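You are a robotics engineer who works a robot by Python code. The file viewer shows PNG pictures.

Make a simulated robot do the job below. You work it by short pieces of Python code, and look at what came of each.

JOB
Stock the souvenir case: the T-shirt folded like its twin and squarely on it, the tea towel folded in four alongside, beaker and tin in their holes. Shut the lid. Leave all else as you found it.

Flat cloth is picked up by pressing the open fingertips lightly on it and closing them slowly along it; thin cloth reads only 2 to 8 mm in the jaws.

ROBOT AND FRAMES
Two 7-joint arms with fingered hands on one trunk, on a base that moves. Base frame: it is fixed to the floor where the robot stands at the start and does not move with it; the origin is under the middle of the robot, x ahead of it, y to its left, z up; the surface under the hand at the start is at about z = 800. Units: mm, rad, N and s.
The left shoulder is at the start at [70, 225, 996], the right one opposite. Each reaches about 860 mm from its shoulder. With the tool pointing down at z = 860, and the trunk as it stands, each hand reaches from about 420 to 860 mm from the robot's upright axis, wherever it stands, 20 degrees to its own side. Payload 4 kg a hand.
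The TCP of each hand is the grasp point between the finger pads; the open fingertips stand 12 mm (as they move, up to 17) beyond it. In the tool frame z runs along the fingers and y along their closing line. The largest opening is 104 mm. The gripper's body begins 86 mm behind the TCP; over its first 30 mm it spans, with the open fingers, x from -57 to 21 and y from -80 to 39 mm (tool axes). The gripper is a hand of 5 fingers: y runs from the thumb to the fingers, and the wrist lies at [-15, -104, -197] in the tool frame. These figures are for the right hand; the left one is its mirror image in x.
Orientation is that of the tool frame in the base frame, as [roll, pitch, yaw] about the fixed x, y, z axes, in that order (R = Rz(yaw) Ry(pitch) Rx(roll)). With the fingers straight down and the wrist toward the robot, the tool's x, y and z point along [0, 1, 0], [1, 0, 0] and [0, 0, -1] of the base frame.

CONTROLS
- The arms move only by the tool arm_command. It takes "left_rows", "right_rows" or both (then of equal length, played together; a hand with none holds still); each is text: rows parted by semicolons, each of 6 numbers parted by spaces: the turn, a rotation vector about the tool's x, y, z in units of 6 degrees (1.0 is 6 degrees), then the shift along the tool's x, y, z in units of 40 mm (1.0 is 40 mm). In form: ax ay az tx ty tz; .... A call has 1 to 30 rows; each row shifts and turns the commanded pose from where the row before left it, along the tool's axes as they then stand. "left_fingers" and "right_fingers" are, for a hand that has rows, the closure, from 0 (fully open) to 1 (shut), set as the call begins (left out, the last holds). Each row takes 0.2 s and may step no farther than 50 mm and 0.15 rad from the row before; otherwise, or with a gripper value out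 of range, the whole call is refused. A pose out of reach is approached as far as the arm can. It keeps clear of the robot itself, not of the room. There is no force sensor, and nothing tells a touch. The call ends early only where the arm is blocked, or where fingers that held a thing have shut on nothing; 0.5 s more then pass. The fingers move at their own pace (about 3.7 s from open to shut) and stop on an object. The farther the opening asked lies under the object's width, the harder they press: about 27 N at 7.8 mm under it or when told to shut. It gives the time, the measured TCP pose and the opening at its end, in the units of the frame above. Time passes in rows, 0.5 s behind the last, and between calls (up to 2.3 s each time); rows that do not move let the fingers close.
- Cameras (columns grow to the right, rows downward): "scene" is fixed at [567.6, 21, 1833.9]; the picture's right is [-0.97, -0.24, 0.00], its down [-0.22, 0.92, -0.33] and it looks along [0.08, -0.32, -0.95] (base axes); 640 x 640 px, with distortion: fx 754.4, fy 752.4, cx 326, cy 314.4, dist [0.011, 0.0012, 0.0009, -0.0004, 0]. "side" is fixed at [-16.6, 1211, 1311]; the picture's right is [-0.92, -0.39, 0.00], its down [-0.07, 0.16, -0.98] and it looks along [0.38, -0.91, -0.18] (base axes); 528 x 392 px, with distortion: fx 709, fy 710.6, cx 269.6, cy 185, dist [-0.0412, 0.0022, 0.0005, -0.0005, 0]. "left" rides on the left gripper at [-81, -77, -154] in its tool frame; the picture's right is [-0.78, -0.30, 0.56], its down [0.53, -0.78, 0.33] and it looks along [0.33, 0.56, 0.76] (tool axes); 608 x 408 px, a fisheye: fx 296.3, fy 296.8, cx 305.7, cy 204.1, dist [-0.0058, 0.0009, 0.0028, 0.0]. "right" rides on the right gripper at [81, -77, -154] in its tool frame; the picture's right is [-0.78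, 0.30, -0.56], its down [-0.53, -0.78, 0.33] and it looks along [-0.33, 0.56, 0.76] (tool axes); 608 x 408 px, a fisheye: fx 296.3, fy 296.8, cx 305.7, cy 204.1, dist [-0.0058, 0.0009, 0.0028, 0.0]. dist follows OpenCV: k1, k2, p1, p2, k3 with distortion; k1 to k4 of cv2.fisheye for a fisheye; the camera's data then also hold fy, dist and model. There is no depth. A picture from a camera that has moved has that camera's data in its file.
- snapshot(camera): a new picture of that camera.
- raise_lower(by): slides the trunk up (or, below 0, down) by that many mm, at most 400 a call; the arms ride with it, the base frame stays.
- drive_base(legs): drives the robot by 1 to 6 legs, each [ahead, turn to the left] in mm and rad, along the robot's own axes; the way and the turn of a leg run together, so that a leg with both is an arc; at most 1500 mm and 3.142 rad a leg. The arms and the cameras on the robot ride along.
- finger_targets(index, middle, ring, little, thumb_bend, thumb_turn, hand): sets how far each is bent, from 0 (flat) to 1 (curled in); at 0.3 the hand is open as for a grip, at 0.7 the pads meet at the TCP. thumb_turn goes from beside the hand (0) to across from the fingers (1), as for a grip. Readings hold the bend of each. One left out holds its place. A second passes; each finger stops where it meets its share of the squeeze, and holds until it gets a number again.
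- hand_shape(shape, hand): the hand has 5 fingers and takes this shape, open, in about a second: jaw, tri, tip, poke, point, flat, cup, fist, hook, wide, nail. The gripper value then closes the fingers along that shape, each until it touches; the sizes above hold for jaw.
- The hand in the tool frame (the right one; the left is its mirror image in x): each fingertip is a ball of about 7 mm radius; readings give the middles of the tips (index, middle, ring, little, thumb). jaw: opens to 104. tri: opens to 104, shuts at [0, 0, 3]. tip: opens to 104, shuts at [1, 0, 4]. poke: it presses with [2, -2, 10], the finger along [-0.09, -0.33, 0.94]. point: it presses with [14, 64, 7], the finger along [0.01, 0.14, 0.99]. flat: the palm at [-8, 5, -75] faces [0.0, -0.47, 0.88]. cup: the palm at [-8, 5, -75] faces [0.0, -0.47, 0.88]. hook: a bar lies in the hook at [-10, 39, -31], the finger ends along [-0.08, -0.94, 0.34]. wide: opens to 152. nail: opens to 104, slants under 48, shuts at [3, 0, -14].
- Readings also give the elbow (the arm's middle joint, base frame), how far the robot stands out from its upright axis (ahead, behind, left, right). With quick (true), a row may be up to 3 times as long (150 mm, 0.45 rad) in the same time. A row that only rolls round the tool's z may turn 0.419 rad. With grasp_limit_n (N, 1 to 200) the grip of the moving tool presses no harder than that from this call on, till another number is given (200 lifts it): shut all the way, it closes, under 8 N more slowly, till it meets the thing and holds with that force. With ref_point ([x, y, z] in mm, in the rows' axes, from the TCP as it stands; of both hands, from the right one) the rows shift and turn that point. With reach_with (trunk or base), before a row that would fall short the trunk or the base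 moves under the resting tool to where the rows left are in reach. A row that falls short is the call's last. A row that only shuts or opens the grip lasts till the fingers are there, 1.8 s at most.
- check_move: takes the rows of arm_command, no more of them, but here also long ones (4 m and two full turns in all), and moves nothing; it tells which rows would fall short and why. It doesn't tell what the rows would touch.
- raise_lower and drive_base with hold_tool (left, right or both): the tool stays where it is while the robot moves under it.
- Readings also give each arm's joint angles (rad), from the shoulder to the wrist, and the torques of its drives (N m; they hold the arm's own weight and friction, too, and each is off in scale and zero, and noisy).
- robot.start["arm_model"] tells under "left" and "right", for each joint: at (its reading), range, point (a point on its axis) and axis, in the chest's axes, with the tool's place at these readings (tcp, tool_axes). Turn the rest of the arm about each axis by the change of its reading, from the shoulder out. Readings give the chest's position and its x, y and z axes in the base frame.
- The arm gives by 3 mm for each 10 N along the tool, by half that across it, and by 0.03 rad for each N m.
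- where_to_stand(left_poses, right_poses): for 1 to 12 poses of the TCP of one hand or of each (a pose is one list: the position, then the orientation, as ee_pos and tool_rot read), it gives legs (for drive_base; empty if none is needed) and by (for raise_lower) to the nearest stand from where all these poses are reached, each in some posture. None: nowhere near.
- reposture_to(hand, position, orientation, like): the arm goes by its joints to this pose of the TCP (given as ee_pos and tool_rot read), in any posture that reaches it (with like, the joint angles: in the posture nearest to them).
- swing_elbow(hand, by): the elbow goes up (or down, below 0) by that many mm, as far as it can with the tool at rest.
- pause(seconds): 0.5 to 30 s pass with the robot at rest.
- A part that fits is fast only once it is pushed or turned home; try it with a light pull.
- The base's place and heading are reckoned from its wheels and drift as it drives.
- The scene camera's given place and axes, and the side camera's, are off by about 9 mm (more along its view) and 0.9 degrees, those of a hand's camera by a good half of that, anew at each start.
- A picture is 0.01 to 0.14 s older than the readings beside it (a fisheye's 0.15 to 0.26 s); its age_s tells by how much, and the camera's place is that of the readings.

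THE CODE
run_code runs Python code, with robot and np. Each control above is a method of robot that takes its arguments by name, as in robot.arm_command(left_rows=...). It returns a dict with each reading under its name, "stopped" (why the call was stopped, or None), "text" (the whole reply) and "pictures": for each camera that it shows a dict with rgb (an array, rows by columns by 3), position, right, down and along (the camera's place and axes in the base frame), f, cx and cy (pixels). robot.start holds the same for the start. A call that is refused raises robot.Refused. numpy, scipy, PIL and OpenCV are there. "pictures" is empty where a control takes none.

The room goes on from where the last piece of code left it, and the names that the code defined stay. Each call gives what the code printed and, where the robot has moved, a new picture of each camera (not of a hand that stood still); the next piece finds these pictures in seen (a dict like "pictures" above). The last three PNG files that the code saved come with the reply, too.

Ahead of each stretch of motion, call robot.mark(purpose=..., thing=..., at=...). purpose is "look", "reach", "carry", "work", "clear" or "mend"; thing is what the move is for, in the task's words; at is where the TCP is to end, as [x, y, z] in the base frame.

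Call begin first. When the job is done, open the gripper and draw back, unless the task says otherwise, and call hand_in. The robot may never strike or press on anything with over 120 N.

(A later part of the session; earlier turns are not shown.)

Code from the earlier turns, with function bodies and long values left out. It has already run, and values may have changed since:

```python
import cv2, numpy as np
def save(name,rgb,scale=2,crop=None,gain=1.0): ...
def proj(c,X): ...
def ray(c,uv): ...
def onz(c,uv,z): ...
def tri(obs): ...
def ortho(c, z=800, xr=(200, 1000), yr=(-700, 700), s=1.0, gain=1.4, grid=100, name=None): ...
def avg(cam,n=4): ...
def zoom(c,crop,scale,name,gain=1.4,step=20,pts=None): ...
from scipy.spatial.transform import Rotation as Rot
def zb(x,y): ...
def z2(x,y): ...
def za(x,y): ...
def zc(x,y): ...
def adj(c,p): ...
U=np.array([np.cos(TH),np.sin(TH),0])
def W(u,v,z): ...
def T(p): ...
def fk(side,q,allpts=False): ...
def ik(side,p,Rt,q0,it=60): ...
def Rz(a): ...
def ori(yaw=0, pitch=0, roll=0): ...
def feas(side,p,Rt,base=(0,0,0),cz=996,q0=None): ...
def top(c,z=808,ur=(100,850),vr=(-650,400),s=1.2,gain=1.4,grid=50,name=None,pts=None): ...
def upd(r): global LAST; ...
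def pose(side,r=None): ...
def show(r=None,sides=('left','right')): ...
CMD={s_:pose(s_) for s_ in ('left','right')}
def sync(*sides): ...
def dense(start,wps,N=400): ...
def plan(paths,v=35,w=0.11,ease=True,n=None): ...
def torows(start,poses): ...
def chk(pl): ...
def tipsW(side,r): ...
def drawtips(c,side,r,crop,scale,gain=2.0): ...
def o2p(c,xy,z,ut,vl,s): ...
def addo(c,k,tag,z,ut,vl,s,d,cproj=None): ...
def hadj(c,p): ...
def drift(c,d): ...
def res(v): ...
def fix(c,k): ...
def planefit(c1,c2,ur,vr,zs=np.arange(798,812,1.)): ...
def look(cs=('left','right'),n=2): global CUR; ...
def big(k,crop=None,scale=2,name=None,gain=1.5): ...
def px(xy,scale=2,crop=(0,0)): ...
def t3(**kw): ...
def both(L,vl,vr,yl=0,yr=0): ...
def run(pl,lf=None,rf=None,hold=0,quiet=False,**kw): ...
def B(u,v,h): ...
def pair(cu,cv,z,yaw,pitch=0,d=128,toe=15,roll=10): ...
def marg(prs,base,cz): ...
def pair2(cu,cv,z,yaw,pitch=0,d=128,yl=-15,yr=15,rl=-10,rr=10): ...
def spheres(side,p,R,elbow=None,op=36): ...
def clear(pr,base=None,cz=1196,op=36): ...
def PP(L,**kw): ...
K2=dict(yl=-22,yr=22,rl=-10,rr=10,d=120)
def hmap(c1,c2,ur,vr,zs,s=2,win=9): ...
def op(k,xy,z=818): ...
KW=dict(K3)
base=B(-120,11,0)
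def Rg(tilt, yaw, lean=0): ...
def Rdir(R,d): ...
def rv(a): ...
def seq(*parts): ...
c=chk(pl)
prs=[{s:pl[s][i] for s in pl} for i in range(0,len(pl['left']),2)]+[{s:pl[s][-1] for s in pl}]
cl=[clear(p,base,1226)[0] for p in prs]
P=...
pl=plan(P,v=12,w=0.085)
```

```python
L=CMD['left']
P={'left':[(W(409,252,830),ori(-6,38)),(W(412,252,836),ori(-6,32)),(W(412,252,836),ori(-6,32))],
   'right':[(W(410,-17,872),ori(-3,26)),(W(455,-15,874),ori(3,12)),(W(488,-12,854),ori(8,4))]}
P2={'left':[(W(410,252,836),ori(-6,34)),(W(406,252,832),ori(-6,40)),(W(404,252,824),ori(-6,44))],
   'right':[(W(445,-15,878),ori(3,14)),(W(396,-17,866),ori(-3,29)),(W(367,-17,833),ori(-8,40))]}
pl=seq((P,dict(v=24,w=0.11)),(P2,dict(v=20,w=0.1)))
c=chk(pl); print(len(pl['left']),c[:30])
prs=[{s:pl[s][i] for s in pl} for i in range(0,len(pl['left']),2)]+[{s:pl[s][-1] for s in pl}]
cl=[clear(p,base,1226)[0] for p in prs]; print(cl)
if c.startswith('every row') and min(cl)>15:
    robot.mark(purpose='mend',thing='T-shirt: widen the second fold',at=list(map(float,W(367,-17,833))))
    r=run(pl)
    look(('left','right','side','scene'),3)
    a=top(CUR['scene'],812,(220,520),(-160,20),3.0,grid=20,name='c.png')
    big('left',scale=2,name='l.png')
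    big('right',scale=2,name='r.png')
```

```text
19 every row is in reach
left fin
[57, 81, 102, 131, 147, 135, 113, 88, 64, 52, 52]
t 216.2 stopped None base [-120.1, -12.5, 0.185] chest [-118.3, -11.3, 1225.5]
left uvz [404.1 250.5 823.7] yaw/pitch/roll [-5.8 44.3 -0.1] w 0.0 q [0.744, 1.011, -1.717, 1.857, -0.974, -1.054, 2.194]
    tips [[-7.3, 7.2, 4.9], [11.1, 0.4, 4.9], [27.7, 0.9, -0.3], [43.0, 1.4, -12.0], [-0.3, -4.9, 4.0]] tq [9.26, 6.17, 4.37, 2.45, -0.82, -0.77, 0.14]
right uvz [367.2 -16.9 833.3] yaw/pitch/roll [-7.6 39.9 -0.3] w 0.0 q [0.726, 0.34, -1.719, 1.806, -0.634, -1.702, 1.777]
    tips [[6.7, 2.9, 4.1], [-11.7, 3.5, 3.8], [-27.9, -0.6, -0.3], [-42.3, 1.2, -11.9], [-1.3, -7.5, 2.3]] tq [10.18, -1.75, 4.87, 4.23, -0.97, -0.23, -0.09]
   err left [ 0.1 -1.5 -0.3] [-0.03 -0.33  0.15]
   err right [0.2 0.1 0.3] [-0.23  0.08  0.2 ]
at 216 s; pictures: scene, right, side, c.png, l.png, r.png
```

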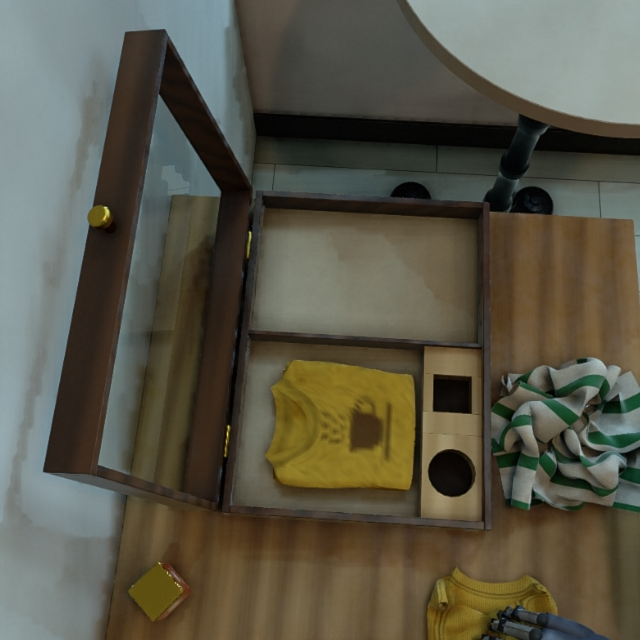

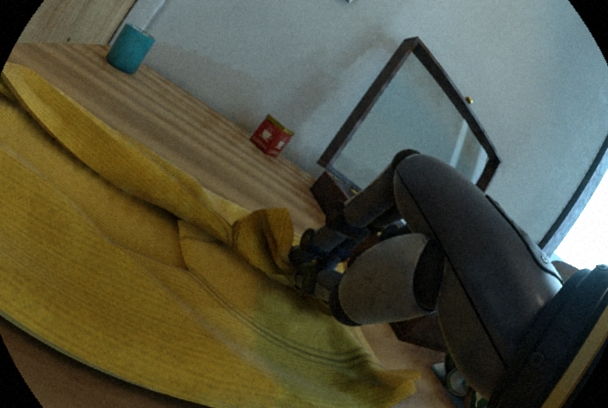

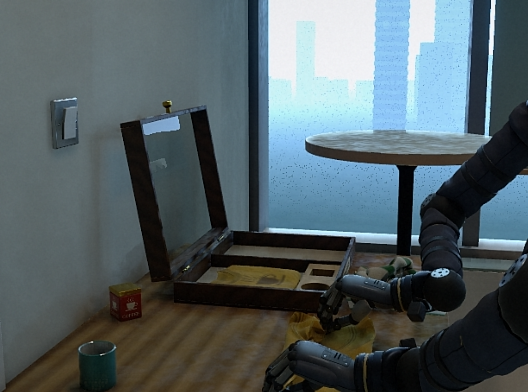

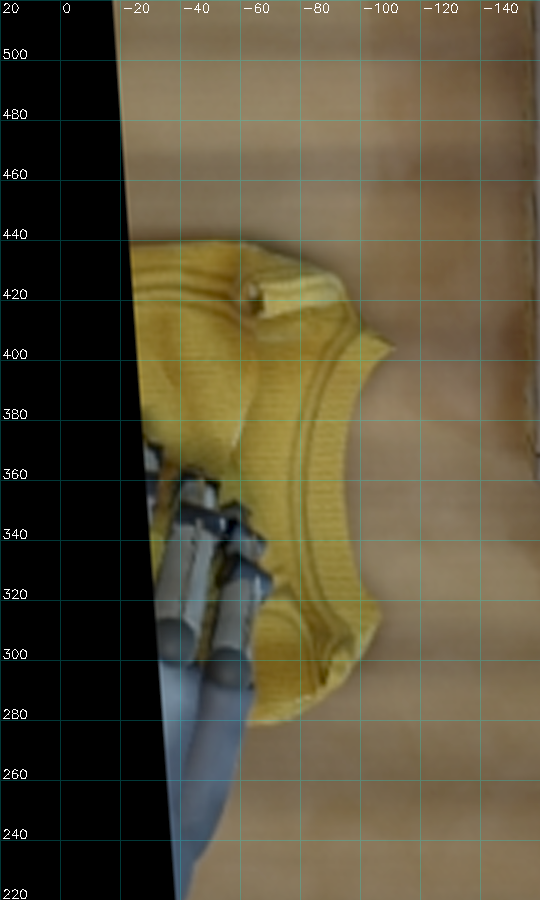

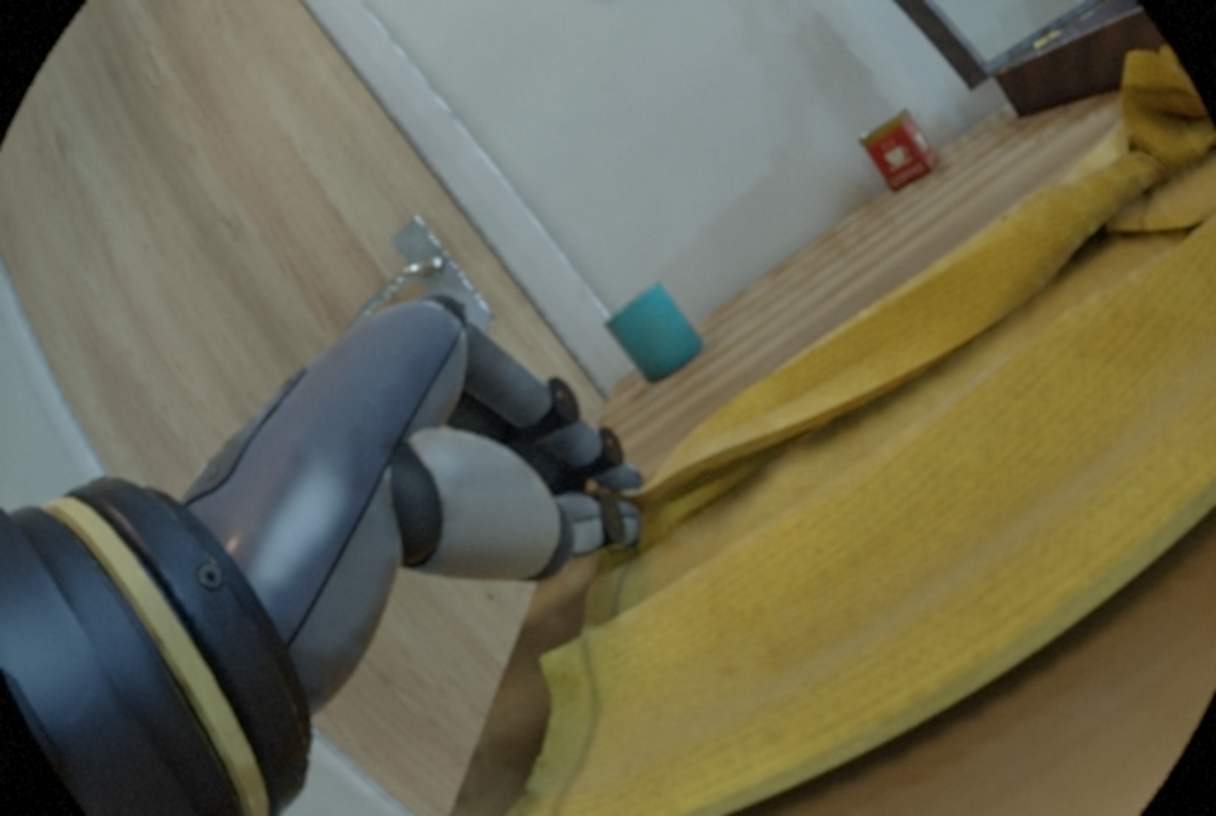

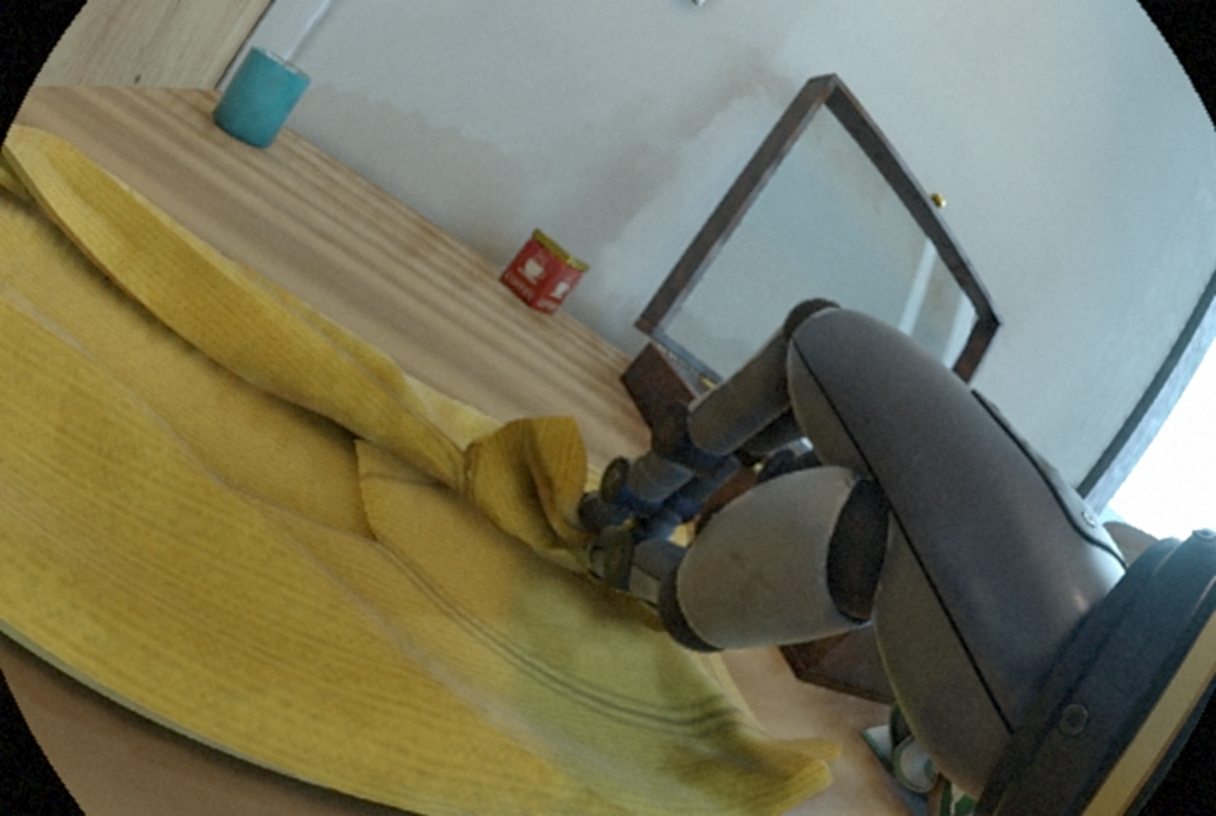

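```python
print([l for l in LAST['text'].split('\n') if 'stands out' in l or 'trunk' in l])
print(KW,K2)
QN={'left':[1.3,0.8,-1.8,1.7,0.5,-0.9,1.4],'right':[1.25,0.58,-1.8,1.7,0.5,-1.1,1.5]}
def marg2(prs,base,cz,q0=None):
    q=dict(q0 or QN); o=[]
    for pr in prs:
        for s_ in pr:
            qq,e,m,pts=feas(s_,*pr[s_],base,cz,q[s_]); q[s_]=qq; o.append(m if e<2 else -e/100)
    return np.array(o)
CB=[(359,250,860,45,0),(359,250,813,90,0),(359,170,930,90,5),(359,60,950,90,15),(359,-60,832,90,25),(359,-70,818,90,0),(359,-40,1030,90,0)]
prsC=[pair2(*a,**K2) for a in CB]
import time; t0=time.time()
res=[]
for bu,bv,h in [(-120,11,20),(-120,11,35),(-120,11,50),(-60,11,35),(-60,11,50),(-120,-100,25),(-120,-100,40),(-60,-100,40),(-60,-100,55),(-120,-200,30),(-120,-200,45),(-60,-200,45),(-60,-280,45),(-120,-280,35)]:
    for cz in (1130,1225):
        m=marg2(prsC,B(bu,bv,h),cz); print(bu,bv,h,cz,m[2:].round(2))
print(time.time()-t0)
```

```text
['trunk travel left (down, up): [-721.0, 219.0]', 'stands out: [540.0, 270.0, 560.0, 380.0]']
{'yl': -24, 'yr': 24, 'rl': -12, 'rr': 12, 'd': 112} {'yl': -22, 'yr': 22, 'rl': -10, 'rr': 10, 'd': 120}
-120 11 20 1130 [ 0.25  0.5   0.24  0.66  0.01  0.65 -2.75  0.63 -1.18  0.58 -0.4   0.38]
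-120 11 20 1225 [ 0.2   0.35  0.2   0.75  0.01  0.73 -2.11  0.64 -1.    0.65 -0.6   0.48]
-120 11 35 1130 [ 0.31  0.89  0.2   0.76 -1.31  0.67 -3.77  0.23 -2.73  0.75 -1.98  0.34]
-120 11 35 1225 [ 0.29  0.89  0.22  0.88 -1.25  0.73 -3.87  0.54 -2.7   0.77 -1.85  0.49]
-120 11 50 1130 [ 0.24  0.89 -0.14  0.74 -2.9   0.43 -4.02  0.32 -3.98  0.62 -5.1   0.41]
-120 11 50 1225 [ 0.25  0.88  0.01  0.8  -2.55  0.33 -4.45 -0.33 -3.64  0.4  -4.61  0.6 ]
-60 11 35 1130 [ 0.26  1.01  0.23  0.72 -1.13  0.53 -3.95  0.14 -2.34  0.58 -1.53  0.48]
-60 11 35 1225 [ 0.19  0.97  0.2   0.78 -1.15  0.59 -2.93  0.24 -1.82  0.74 -3.29  0.5 ]
-60 11 50 1130 [ 0.3   0.78  0.04  0.51 -2.44  0.39 -4.48  0.4  -2.73  0.49 -3.83  0.44]
-60 11 50 1225 [ 0.29  0.94  0.07  0.57 -2.29  0.43 -3.24 -0.16 -2.41  0.5  -3.5   0.39]
-120 -100 25 1130 [ 0.36 -0.19  0.36 -5.28  0.22 -7.85 -1.21 -7.74  0.08 -7.84  0.17 -8.04]
-120 -100 25 1225 [ 0.42 -0.57  0.25 -6.13  0.2  -7.6  -0.69 -7.76  0.09 -7.81  0.14 -7.76]
-120 -100 40 1130 [ 0.44  0.76  0.4   0.77  0.03  0.83 -2.26  0.47 -1.04  0.76 -0.33  0.42]
-120 -100 40 1225 [ 0.5   0.56  0.28  0.88  0.04  0.88 -2.03  0.66 -0.71  0.84 -0.57  0.55]
-60 -100 40 1130 [ 0.37  0.83  0.39  0.89  0.06  0.59 -2.38  0.29 -0.65  0.56  0.02  0.51]
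-60 -100 40 1225 [ 0.43  0.75  0.25  0.97  0.05  0.65 -0.93  0.54 -0.03  0.72 -2.19  0.52]
-60 -100 55 1130 [ 0.46  1.02  0.26  0.67 -0.79  0.42 -2.45  0.35 -1.38  0.44 -1.11  0.42]
-60 -100 55 1225 [ 0.5   0.98  0.26  0.73 -0.61  0.48 -1.64 -0.39 -0.88  0.59 -2.8   0.38]
-120 -200 30 1130 [ 0.56 -0.93  0.38  0.4   0.35  0.77  0.01  0.88  0.25  0.7   0.37  0.5 ]
-120 -200 30 1225 [ 0.66 -1.3   0.32 -7.    0.25 -8.68 -0.12 -8.53  0.2  -8.42  0.34 -7.73]
-120 -200 45 1130 [  0.64  -0.09   0.45  -8.3    0.21  -9.57  -0.9   -9.93   0.06 -10.07
   0.14  -9.78]
-120 -200 45 1225 [ 0.67 -0.5   0.39  0.89  0.22  0.97 -0.4   0.75  0.09  0.89  0.12  0.6 ]
-60 -200 45 1130 [ 0.58  0.6   0.42  0.87  0.26  0.72 -0.95  0.59  0.11  0.63  0.22  0.55]
-60 -200 45 1225 [ 0.67  0.31  0.33  0.96  0.22  0.78 -0.38  0.73  0.17  0.78 -1.33  0.61]
-60 -280 45 1130 [ 0.75 -0.51  0.48 -6.84  0.38 -9.47  0.03 -9.06  0.29 -8.9   0.43 -9.  ]
-60 -280 45 1225 [ 0.87 -0.93  0.47 -3.35  0.26  1.   -0.17  0.89  0.24  0.94  0.4   0.71]
-120 -280 35 1130 [ 0.75 -1.52  0.46 -0.29  0.36 -7.88  0.1  -9.87  0.33 -9.07  0.47 -6.85]
-120 -280 35 1225 [ 0.87 -1.98  0.47 -0.49  0.27  0.76  0.04  0.96  0.3   0.81  0.41  0.61]
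5.957369089126587
at 216 s; pictures: none, as the robot has not moved
```

```python
def duo(ul,ur,v,z,yl,yr,pitch=0,rl=-8,rr=8,vl=None):
    Rg_=Rot.from_rotvec(U*np.radians(pitch)).as_matrix()   # fingers toward +v
    return {'left':(W(ul,v if vl is None else vl,z),Rg_@ori(yl,0,rl)),'right':(W(ur,v,z),Rg_@ori(yr,0,rr))}
for bu,bv,h in [(-120,11,0),(-120,11,10),(-120,11,20),(-40,11,10)]:
  for yl,yr in [(30,90),(45,100),(45,120),(55,105)]:
    prs=[duo(300,418,250,860,yl/2,yr/2),duo(300,418,250,813,yl,yr),duo(300,418,170,930,yl,yr,5),duo(300,418,60,950,yl,yr,10),duo(300,418,-60,832,yl,yr,15),duo(300,418,-70,818,yl,yr),duo(300,418,-40,1030,yl,yr)]
    m=marg2(prs,B(bu,bv,h),1200)
    print(bu,bv,h,yl,yr,m[2::2].round(2),m[3::2].round(2),clear(prs[1],B(bu,bv,h),1200)[0],clear(prs[-2],B(bu,bv,h),1200)[0])
```

```text
-120 11 0 30 90 [0.24 0.11 0.34 0.18 0.25 0.42] [-1.47 -5.44 -7.07 -7.73 -7.35 -6.41] 43 43
-120 11 0 45 100 [0.27 0.18 0.22 0.11 0.18 0.29] [-1.7  -6.06 -6.22 -6.98 -6.7  -5.86] 33 33
-120 11 0 45 120 [0.27 0.18 0.22 0.11 0.18 0.29] [-1.78  0.08  0.52  0.51  0.52  0.38] 36 36
-120 11 0 55 105 [0.24 0.18 0.1  0.06 0.15 0.19] [-1.73 -5.99 -5.72 -6.59 -6.35 -5.56] 24 24
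-120 11 10 30 90 [0.36 0.25 0.37 0.08 0.23 0.27] [0.3  0.69 0.9  0.89 0.85 0.62] 43 43
-120 11 10 45 100 [ 0.37  0.29  0.3  -0.06  0.14  0.18] [0.17 0.63 0.78 0.77 0.74 0.55] 33 33
-120 11 10 45 120 [ 0.37  0.29  0.3  -0.06  0.14  0.18] [-0.42  0.49  0.58  0.58  0.58  0.42] 36 36
-120 11 10 55 105 [ 0.26  0.28  0.23 -0.47  0.09  0.12] [-0.04  0.59  0.72  0.71  0.69  0.52] 24 24
-120 11 20 30 90 [ 0.49  0.37  0.27 -0.24  0.11  0.13] [0.63 0.97 0.83 0.8  0.92 0.64] 43 43
-120 11 20 45 100 [ 0.42  0.33  0.17 -0.93  0.01  0.03] [0.56 0.91 0.86 0.82 0.82 0.56] 33 33
-120 11 20 45 120 [ 0.42  0.33  0.17 -0.93  0.01  0.03] [0.35 0.67 0.64 0.65 0.63 0.43] 36 36
-120 11 20 55 105 [ 0.31  0.31  0.11 -1.34 -0.45 -0.16] [0.52 0.84 0.8  0.81 0.76 0.52] 24 24
-40 11 10 30 90 [0.14 0.01 0.27 0.02 0.11 0.2 ] [0.46 0.79 0.67 0.78 0.74 0.58] 43 43
-40 11 10 45 100 [ 0.17  0.08  0.1  -0.47  0.04  0.11] [0.4  0.74 0.75 0.84 0.81 0.63] 33 33
-40 11 10 45 120 [ 0.17  0.08  0.1  -0.47  0.04  0.11] [0.25 0.63 0.71 0.74 0.69 0.51] 36 36
-40 11 10 55 105 [ 0.12  0.   -0.08 -0.82  0.01  0.07] [0.37 0.72 0.78 0.87 0.82 0.6 ] 24 24
at 216 s; pictures: none, as the robot has not moved
```

```python
def X2(ul,ur,v,z,yl=-90,yr=90,tilt=0,tl=None):
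    Rr_=Rot.from_rotvec(U*np.radians(tilt)).as_matrix(); Rl_=Rot.from_rotvec(U*np.radians(tilt if tl is None else tl)).as_matrix()
    return {'left':(W(ul,v,z),Rl_@ori(yl,0)),'right':(W(ur,v,z),Rr_@ori(yr,0))}
for name,(ul,ur) in (('Lnear',(300,418)),('Lfar',(418,300))):
  for bu,bv,h in [(-120,11,0),(-120,11,10)]:
    for cz in (1140,1225):
        prs=[X2(ul,ur,250,880,-45,45),X2(ul,ur,250,813),X2(ul,ur,170,930,tilt=5),X2(ul,ur,60,950,tilt=10),X2(ul,ur,-60,832,tilt=20,tl=15)]
        m=marg2(prs,B(bu,bv,h),cz)
        print(name,bu,bv,h,cz,m[2::2].round(2),m[3::2].round(2),[clear(p,B(bu,bv,h),cz)[0] for p in prs[1:]])
for bu,bv,h in [(-120,11,0),(-120,11,10),(-170,11,0),(-170,11,10)]:
  for cz in (1100,1160,1225):
    prs=[duo(300,418,-70,900,20,60),duo(300,418,-70,818,50,122,7),duo(300,418,-30,930,50,122),duo(300,418,0,1030,50,122)]
    m=marg2(prs,B(bu,bv,h),cz)
    q,e,mm,pts=feas('left',*prs[1]['left'],B(bu,bv,h),cz,QN['left'])
    print(bu,bv,h,cz,m[2::2].round(2),m[3::2].round(2),clear(prs[1],B(bu,bv,h),cz)[0],q.round(2))
```

```text
Lnear -120 11 0 1140 [0.61 0.46 0.52 0.64] [0.11 0.47 0.79 0.93] [39, 39, 39, 39]
Lnear -120 11 0 1225 [0.76 0.5  0.54 0.63] [-0.51  0.46  0.79  0.95] [39, 39, 39, 39]
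Lnear -120 11 10 1140 [0.76 0.61 0.68 0.42] [0.42 0.74 0.85 0.88] [39, 39, 39, 39]
Lnear -120 11 10 1225 [0.9  0.65 0.7  0.41] [0.35 0.73 0.9  0.89] [39, 39, 39, 39]
Lfar -120 11 0 1140 [0.87 0.73 0.72 0.52] [0.29 0.59 0.55 0.59] [39, 39, 39, 39]
Lfar -120 11 0 1225 [0.9  0.83 0.8  0.47] [0.26 0.59 0.6  0.75] [39, 39, 39, 39]
Lfar -120 11 10 1140 [0.77 0.68 0.62 0.24] [0.52 0.64 0.4  0.45] [39, 39, 39, 39]
Lfar -120 11 10 1225 [0.84 0.77 0.62 0.18] [0.49 0.69 0.45 0.63] [39, 39, 39, 39]
-120 11 0 1100 [0.13 0.23 0.44] [0.47 0.37 0.26] 38 [ 1.7  -0.27 -1.97  1.64  1.35 -1.8   2.78]
-120 11 0 1160 [0.14 0.15 0.3 ] [0.51 0.43 0.34] 38 [ 1.47 -0.25 -1.98  1.56  1.13 -1.85  2.76]
-120 11 0 1225 [0.11 0.13 0.18] [0.54 0.48 0.41] 38 [ 1.18 -0.22 -1.91  1.44  0.81 -1.92  2.65]
-120 11 10 1100 [-0.07  0.18  0.3 ] [0.55 0.43 0.33] 38 [ 1.58 -0.4  -1.87  1.5   1.18 -1.88  2.61]
-120 11 10 1160 [0.01 0.17 0.27] [0.6  0.49 0.4 ] 38 [ 1.32 -0.39 -1.88  1.42  0.92 -1.92  2.55]
-120 11 10 1225 [0.05 0.18 0.25] [0.64 0.54 0.46] 38 [ 0.96 -0.34 -1.75  1.29  0.46 -1.97  2.35]
-170 11 0 1100 [0.16 0.35 0.42] [0.35 0.25 0.06] 15 [ 1.66 -0.24 -1.96  1.5   1.27 -1.78  2.62]
-170 11 0 1160 [0.18 0.31 0.43] [0.37 0.31 0.19] 19 [ 1.43 -0.22 -1.93  1.42  1.04 -1.83  2.59]
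-170 11 0 1225 [0.16 0.29 0.33] [-0.11 -3.26 -2.48] 5 [ 1.13 -0.19 -1.81  1.3   0.68 -1.88  2.46]
-170 11 10 1100 [0.   0.19 0.29] [0.45 0.34 0.23] 38 [ 1.53 -0.4  -1.84  1.34  1.07 -1.85  2.44]
-170 11 10 1160 [0.02 0.19 0.28] [0.48 0.4  0.31] 38 [ 1.27 -0.38 -1.8   1.25  0.78 -1.89  2.36]
-170 11 10 1225 [0.03 0.2  0.27] [0.51 0.45 0.38] 38 [ 0.95 -0.37 -1.66  1.12  0.37 -1.87  2.2 ]
at 216 s; pictures: none, as the robot has not moved
```

```python
pl=seq(({'left':[(W(402,252,828),ori(-6,40))],'right':[(W(365,-17,835),ori(-8,37))]},dict(n=3,ease=False)),
       ({'left':[(W(385,252,826),ori(-6,22)),(W(355,252,823),ori(-8,6)),(W(345,254,845),ori(-14,0)),(W(390,262,915),ori(-45,0))],
         'right':[(W(345,-14,831),ori(-8,20)),(W(308,-8,827),ori(-4,4)),(W(296,0,848),ori(5,0)),(W(300,60,915),ori(40,0))]},dict(v=26,w=0.115)))
c=chk(pl); print(len(pl['left']),c[:30])
prs=[{s:pl[s][i] for s in pl} for i in range(0,len(pl['left']),2)]+[{s:pl[s][-1] for s in pl}]
cl=[clear(p,base,1226)[0] for p in prs]; print(cl, marg(prs,base,1226).round(2))
def lowest(pl,s,half):
    return [round(float(min((p+R@np.array(t))[2] for t in ([0,-half,3],[0,half,4])))-7) for p,R in pl[s]]
print(lowest(pl,'left',21),lowest(pl,'right',21))
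```

```text
18 every row is in reach
left fin
[52, 51, 50, 49, 53, 70, 95, 122, 136, 133] [0.64 0.53 0.61 0.64 0.55 0.63 0.48 0.56 0.44 0.51 0.42 0.4  0.42 0.38
 0.48 0.39 0.59 0.42 0.63 0.44]
[802, 804, 805, 806, 806, 807, 809, 809, 810, 813, 830, 843, 855, 867, 879, 891, 900, 904] [811, 812, 813, 813, 813, 814, 814, 814, 815, 818, 833, 846, 857, 869, 880, 891, 900, 904]
at 216 s; pictures: scene, side
```

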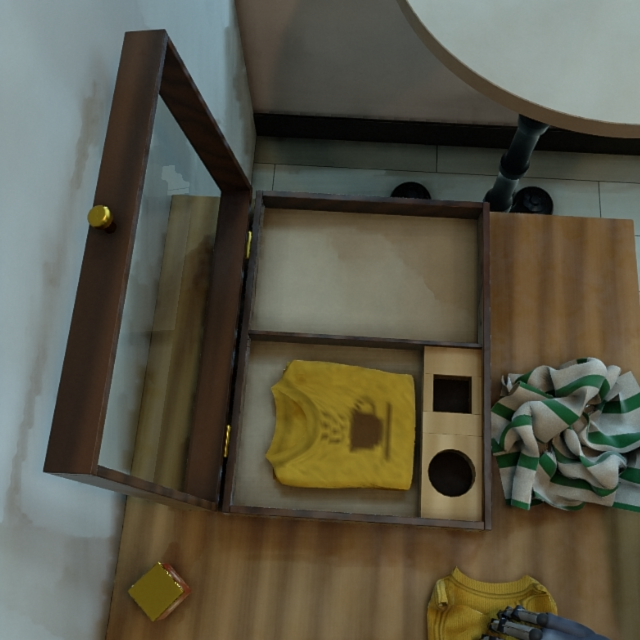

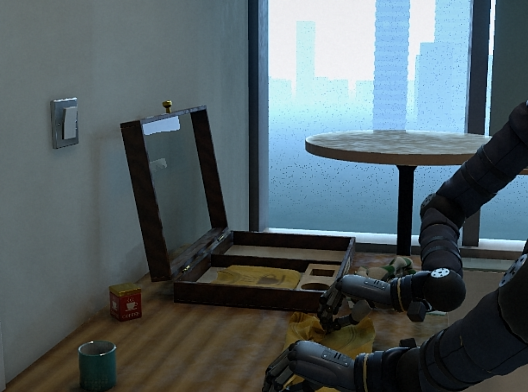

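```python
pl=seq(({'left':[(W(402,252,832),ori(-6,36))],'right':[(W(365,-17,838),ori(-8,33))]},dict(n=3,ease=False)),
       ({'left':[(W(388,252,831),ori(-6,14)),(W(362,252,829),ori(-8,-10)),(W(355,254,850),ori(-14,-8)),(W(395,262,915),ori(-45,0))],
         'right':[(W(347,-14,835),ori(-8,14)),(W(312,-8,832),ori(-4,-8)),(W(302,0,853),ori(5,-6)),(W(300,60,915),ori(40,0))]},dict(v=26,w=0.125)))
c=chk(pl); print(len(pl['left']),c[:30])
prs=[{s:pl[s][i] for s in pl} for i in range(0,len(pl['left']),2)]+[{s:pl[s][-1] for s in pl}]
cl=[clear(p,base,1226)[0] for p in prs]; print(cl, marg(prs,base,1226).round(2))
print(lowest(pl,'left',21),lowest(pl,'right',21))
if c.startswith('every row') and min(cl)>15:
    robot.mark(purpose='clear',thing='T-shirt second flap',at=list(map(float,W(395,262,915))))
    r=run(pl,lf=0.7,rf=0.7)
    look(('left','right','side','scene'),3)
    a=top(CUR['left'],809,(220,520),(-160,320),2.2,name='l.png')
    a=top(CUR['right'],809,(220,520),(-160,320),2.2,name='r.png')
    big('side',scale=2,name='s.png')
```

```text
19 every row is in reach
left fin
[52, 51, 50, 50, 52, 55, 74, 103, 135, 136, 136] [0.63 0.52 0.57 0.62 0.52 0.61 0.49 0.54 0.5  0.44 0.57 0.29 0.5  0.28
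 0.5  0.33 0.57 0.41 0.65 0.44 0.65 0.44]
[804, 807, 810, 811, 812, 814, 815, 817, 819, 817, 815, 826, 842, 855, 868, 880, 891, 900, 904] [812, 815, 817, 817, 818, 819, 820, 821, 822, 821, 818, 830, 845, 858, 870, 882, 893, 900, 904]
t 220.6 stopped None base [-120.1, -12.5, 0.185] chest [-118.2, -11.2, 1225.3]
left uvz [395.5 260.7 915.7] yaw/pitch/roll [-44.7   0.3  -0.1] w 32.2 q [1.607, 1.145, -1.974, 1.876, 1.508, -0.564, -0.058]
    tips [[-5.5, 22.6, 3.8], [10.3, 21.5, 4.5], [27.3, 23.1, -0.4], [41.2, 26.0, -13.8], [-0.3, -23.7, 2.6]] tq [12.36, -0.55, 6.66, 0.07, -0.02, 0.74, 0.1]
right uvz [300.2  60.3 915.5] yaw/pitch/roll [39.9 -0.3 -0.1] w 32.0 q [0.983, 0.389, -1.365, 2.079, 0.583, -1.372, 0.873]
    tips [[6.0, 22.3, 3.8], [-11.6, 21.9, 4.4], [-27.8, 23.8, 1.4], [-42.4, 24.5, -11.9], [0.2, -23.9, 3.0]] tq [13.14, -1.41, 6.61, 3.0, -0.47, 0.43, 0.01]
   err left [ 0.5 -1.3  0.7] [-0.28 -0.2   0.31]
   err right [0.2 0.3 0.5] [-0.32  0.12 -0.13]
at 221 s; pictures: scene, right, left, side, l.png, r.png, s.png
```

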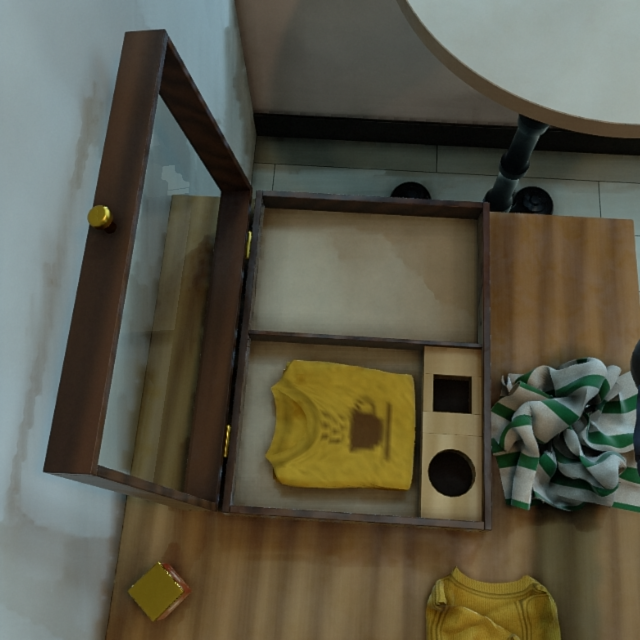

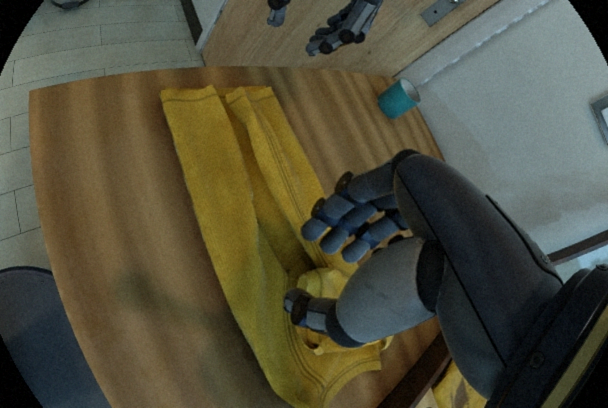

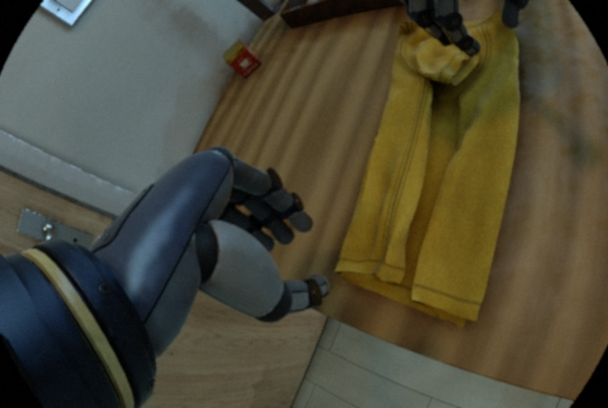

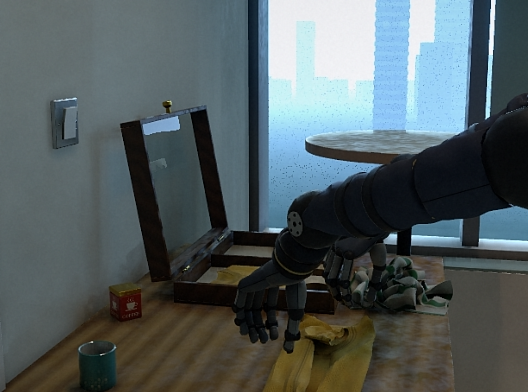

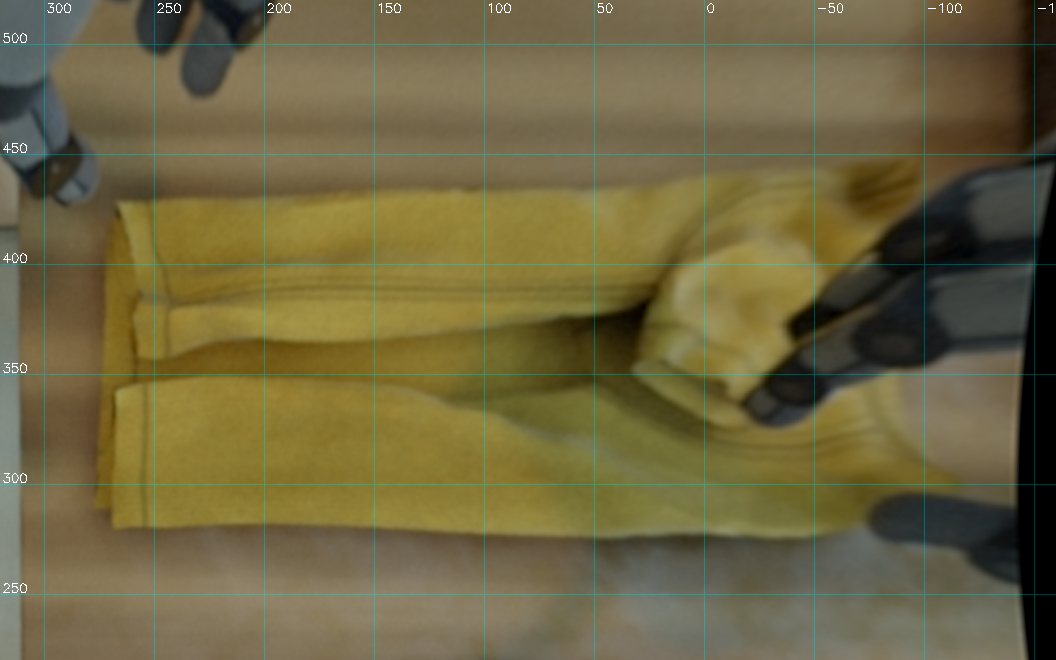

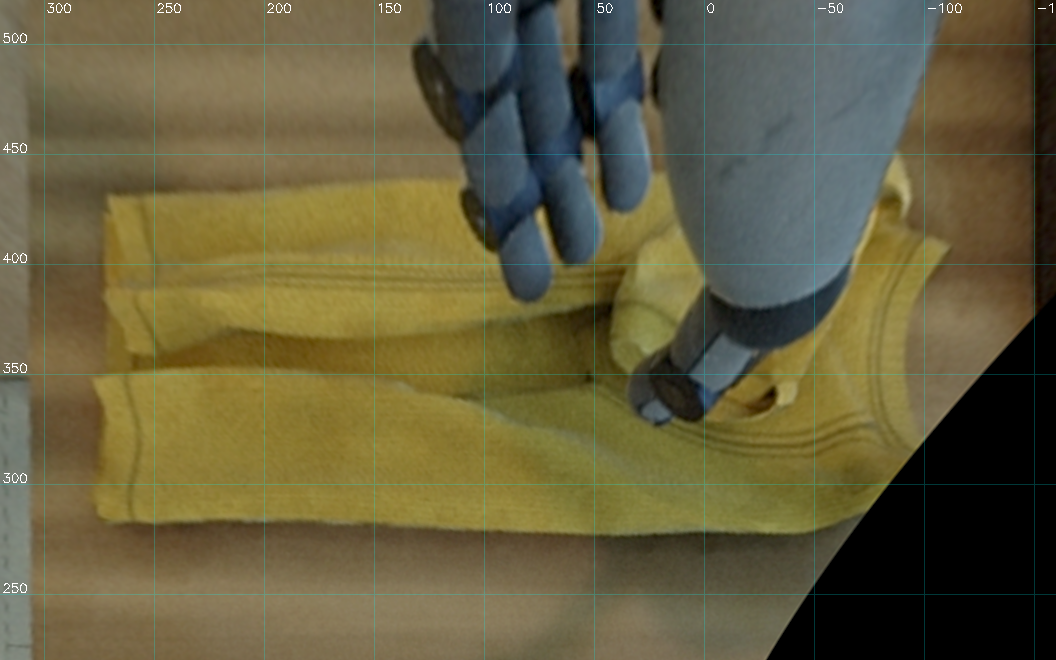

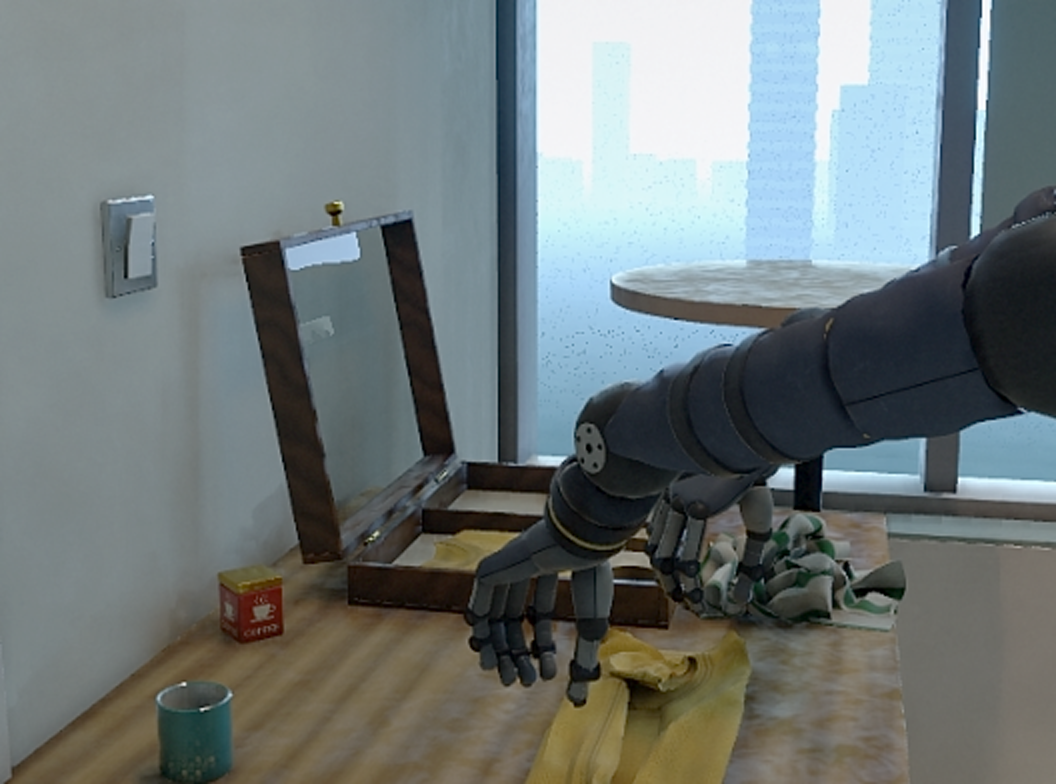

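```python
P={'left':[(W(404,256,870),ori(-78,3)),(W(407,253,838),ori(-90,5)),(W(407,253,812),ori(-90,5))],
   'right':[(W(298,205,885),ori(76,-1)),(W(301,250,842),ori(90,-2)),(W(301,253,811),ori(90,-2))]}
pl=plan(P,v=30,w=0.12)
c=chk(pl); print(len(pl['left']),c[:300])
prs=[{s:pl[s][i] for s in pl} for i in range(0,len(pl['left']),1)]
cl=[clear(p,base,1226,27) for p in prs]; print(cl, marg(prs[::2]+prs[-1:],base,1226).round(2))
```

```text
11 every row is in reach
left fingertips at the last pose, as now bent (base frame): [[353.0, 298.0, 810.0], [369.0, 302.0, 810.0], [385.0, 304.0, 814.0], [400.0, 305.0, 827.0], [350.0, 345.0, 807.0]]
right fingertips at the last pose, as now bent (base frame): [[240.0, 325.0, 806.0], [257.0, 327.0, 80
[(130, 10, 10), (112, 10, 10), (92, 10, 11), (65, 10, 11), (44, 10, 11), (33, 10, 11), (26, 7, 11), (25, 7, 9), (27, 7, 9), (28, 5, 9), (27, 7, 6)] [0.67 0.46 0.76 0.6  0.89 0.54 0.96 0.41 0.84 0.26 0.83 0.23 0.81 0.23]
at 221 s; pictures: scene, side
```

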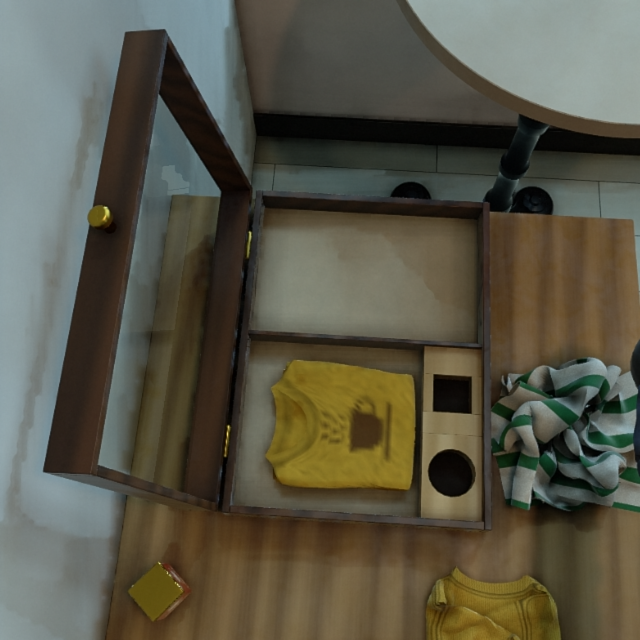

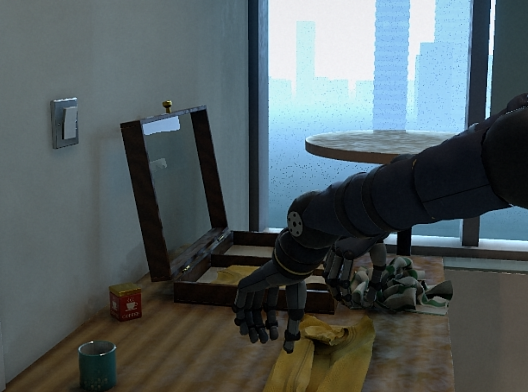

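```python
robot.mark(purpose='reach',thing='T-shirt hem corners',at=list(map(float,W(407,253,812))))
r=run(pl,lf=0.62,rf=0.62)
look(('left','right','side'),2)
big('left',scale=2,name='l.png'); big('right',scale=2,name='r.png')
```

```text
t 223.3 stopped None base [-120.1, -12.5, 0.185] chest [-119.4, -11.9, 1226.7]
left uvz [407.2 251.6 814.6] yaw/pitch/roll [-89.8   5.3  -0. ] w 39.5 q [1.183, 0.867, -1.672, 1.262, 2.285, -0.951, -1.581]
    tips [[-5.8, 26.3, 4.0], [11.0, 26.2, 3.9], [27.3, 27.1, 0.6], [41.2, 29.3, -13.3], [-0.7, -27.9, 2.7]] tq [13.39, 2.07, 3.4, 0.68, 0.37, 0.22, 0.12]
right uvz [300.4 253.6 813.5] yaw/pitch/roll [90.  -2.2 -0.1] w 39.5 q [1.002, -0.18, -1.511, 1.127, 1.18, -0.892, -0.328]
    tips [[5.9, 27.3, 3.8], [-11.5, 25.6, 4.0], [-28.3, 26.6, 1.4], [-42.6, 29.1, -12.2], [0.2, -27.7, 2.1]] tq [12.14, -4.71, 4.06, 2.75, -0.09, 0.22, -0.07]
   err left [ 0.2 -1.4  2.6] [-0.3  -0.06  0.21]
   err right [-0.6  0.6  2.5] [-0.19 -0.15  0.02]
at 223 s; pictures: scene, right, left, side, l.png, r.png
```

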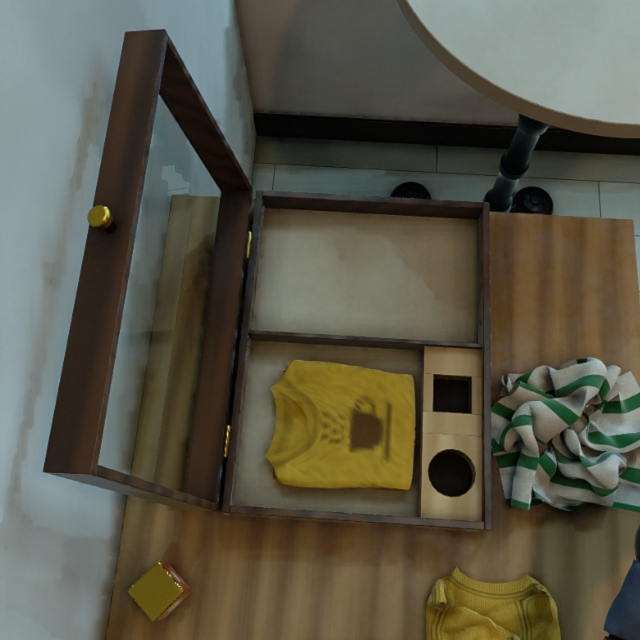

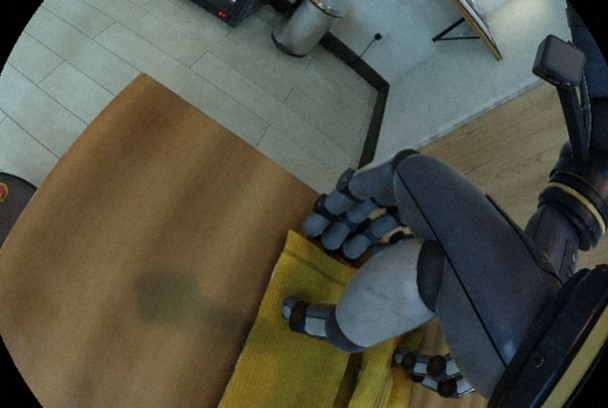

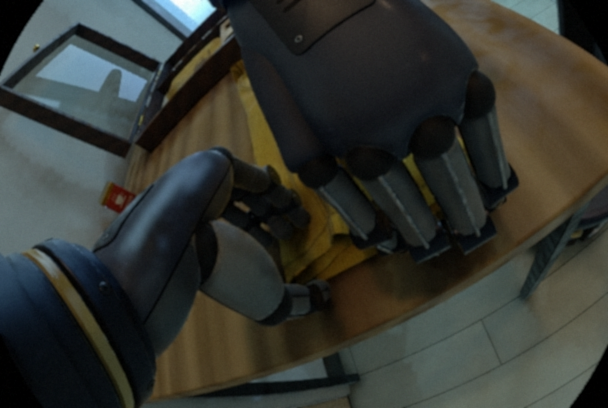

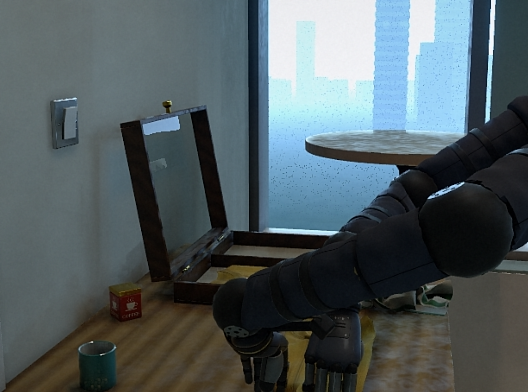

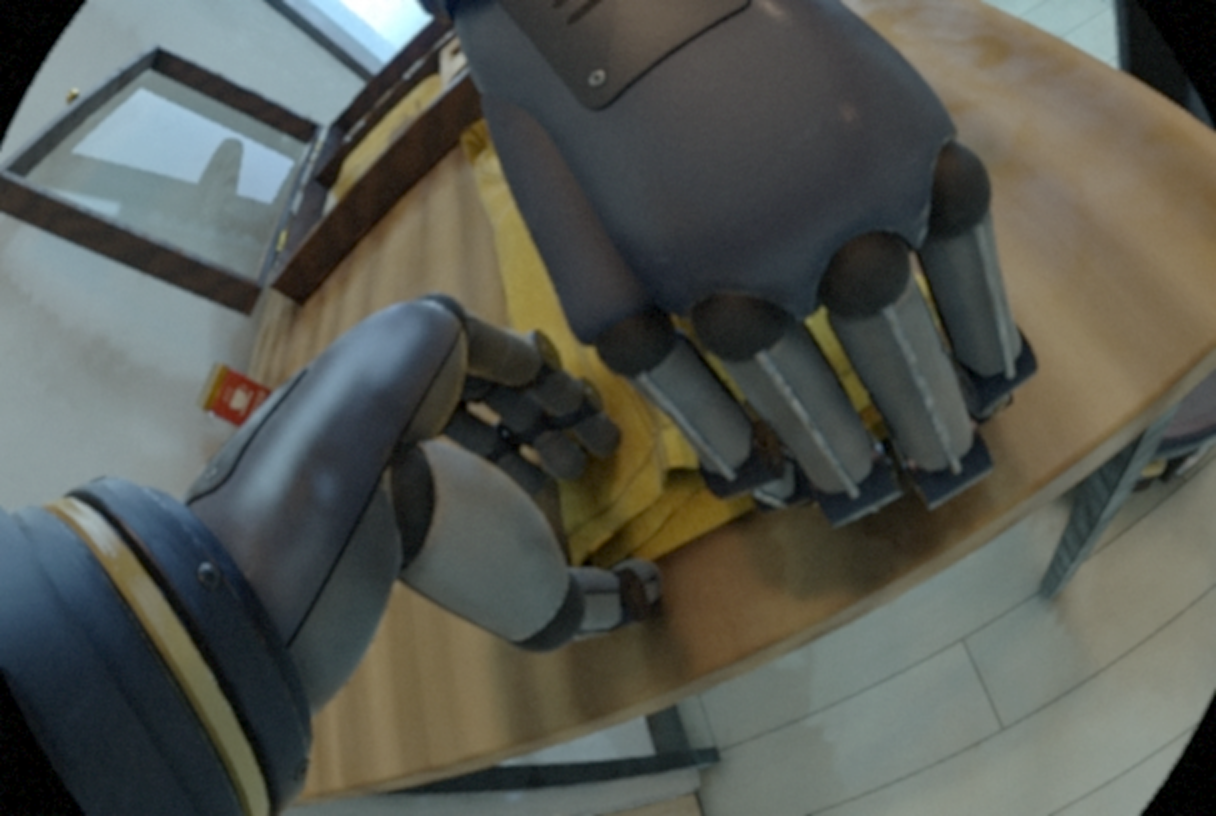

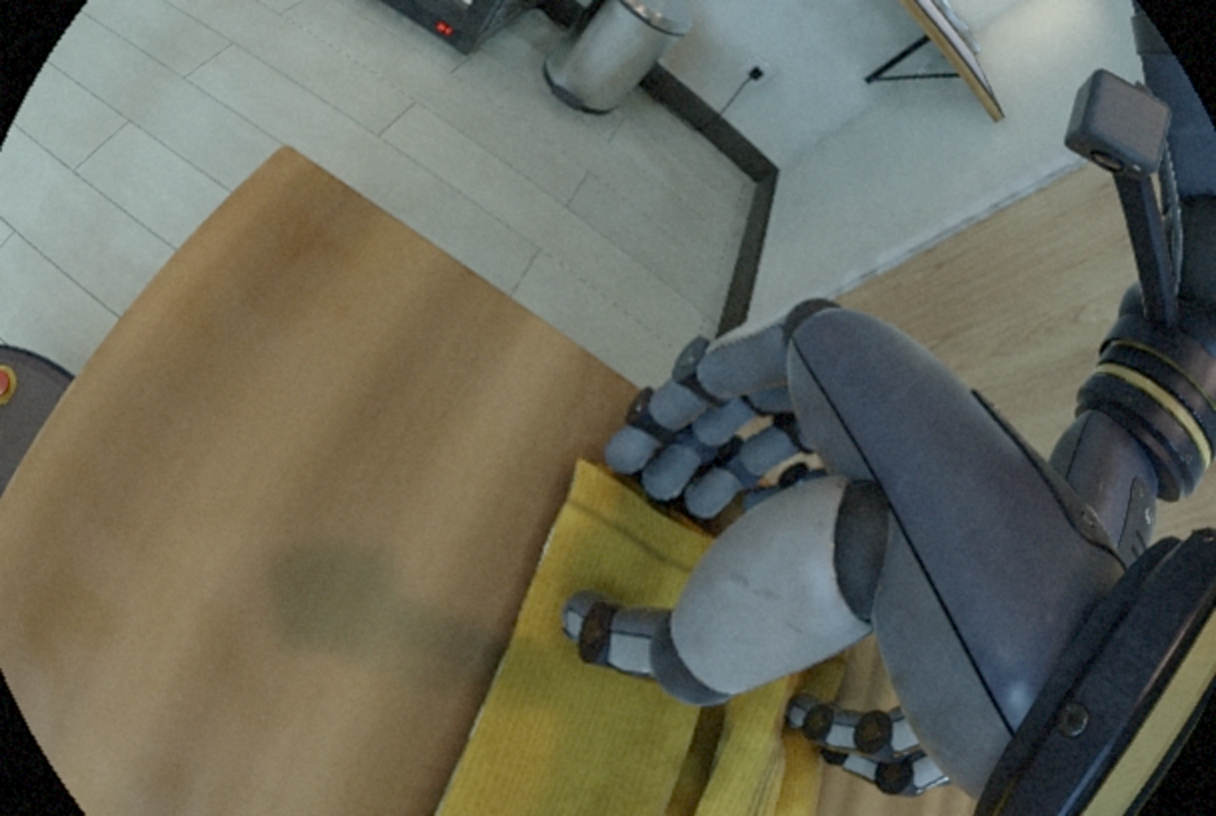

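```python
pl=plan({'left':[(W(407,235,812),ori(-90,5))],'right':[(W(301,237,811),ori(90,-2))]},n=7,ease=False)
r=run(pl,lf=1.0,rf=1.0,hold=3)
look(('left','right','side'),2)
big('left',scale=2,name='l.png'); big('right',scale=2,name='r.png')
```

```text
t 225.6 stopped None base [-120.1, -12.5, 0.185] chest [-119.4, -11.8, 1226.5]
left uvz [407.8 233.5 815.3] yaw/pitch/roll [-89.8   5.3   0.1] w 0.0 q [1.185, 0.848, -1.672, 1.29, 2.26, -0.92, -1.536]
    tips [[-7.3, 3.7, 3.9], [9.9, 2.9, 3.9], [27.8, -0.9, 1.2], [42.1, 2.3, -13.2], [-1.6, -12.1, 4.1]] tq [12.57, 1.99, 3.52, -0.05, 0.29, 0.05, 0.05]
right uvz [301.2 238.8 815.2] yaw/pitch/roll [90.  -2.  -0.2] w 0.0 q [1.002, -0.127, -1.508, 1.194, 1.171, -0.897, -0.312]
    tips [[6.4, 5.6, 5.1], [-9.2, 4.3, 5.0], [-28.1, 0.2, 1.5], [-42.7, 1.3, -11.9], [0.0, -12.0, 4.7]] tq [10.65, -2.87, 3.32, 1.99, 0.04, -0.04, -0.07]
   err left [ 0.8 -1.5  3.3] [-0.28 -0.17  0.21]
   err right [0.2 1.8 4.2] [ 0.06 -0.22  0.02]
at 226 s; pictures: scene, right, left, side, l.png, r.png
```

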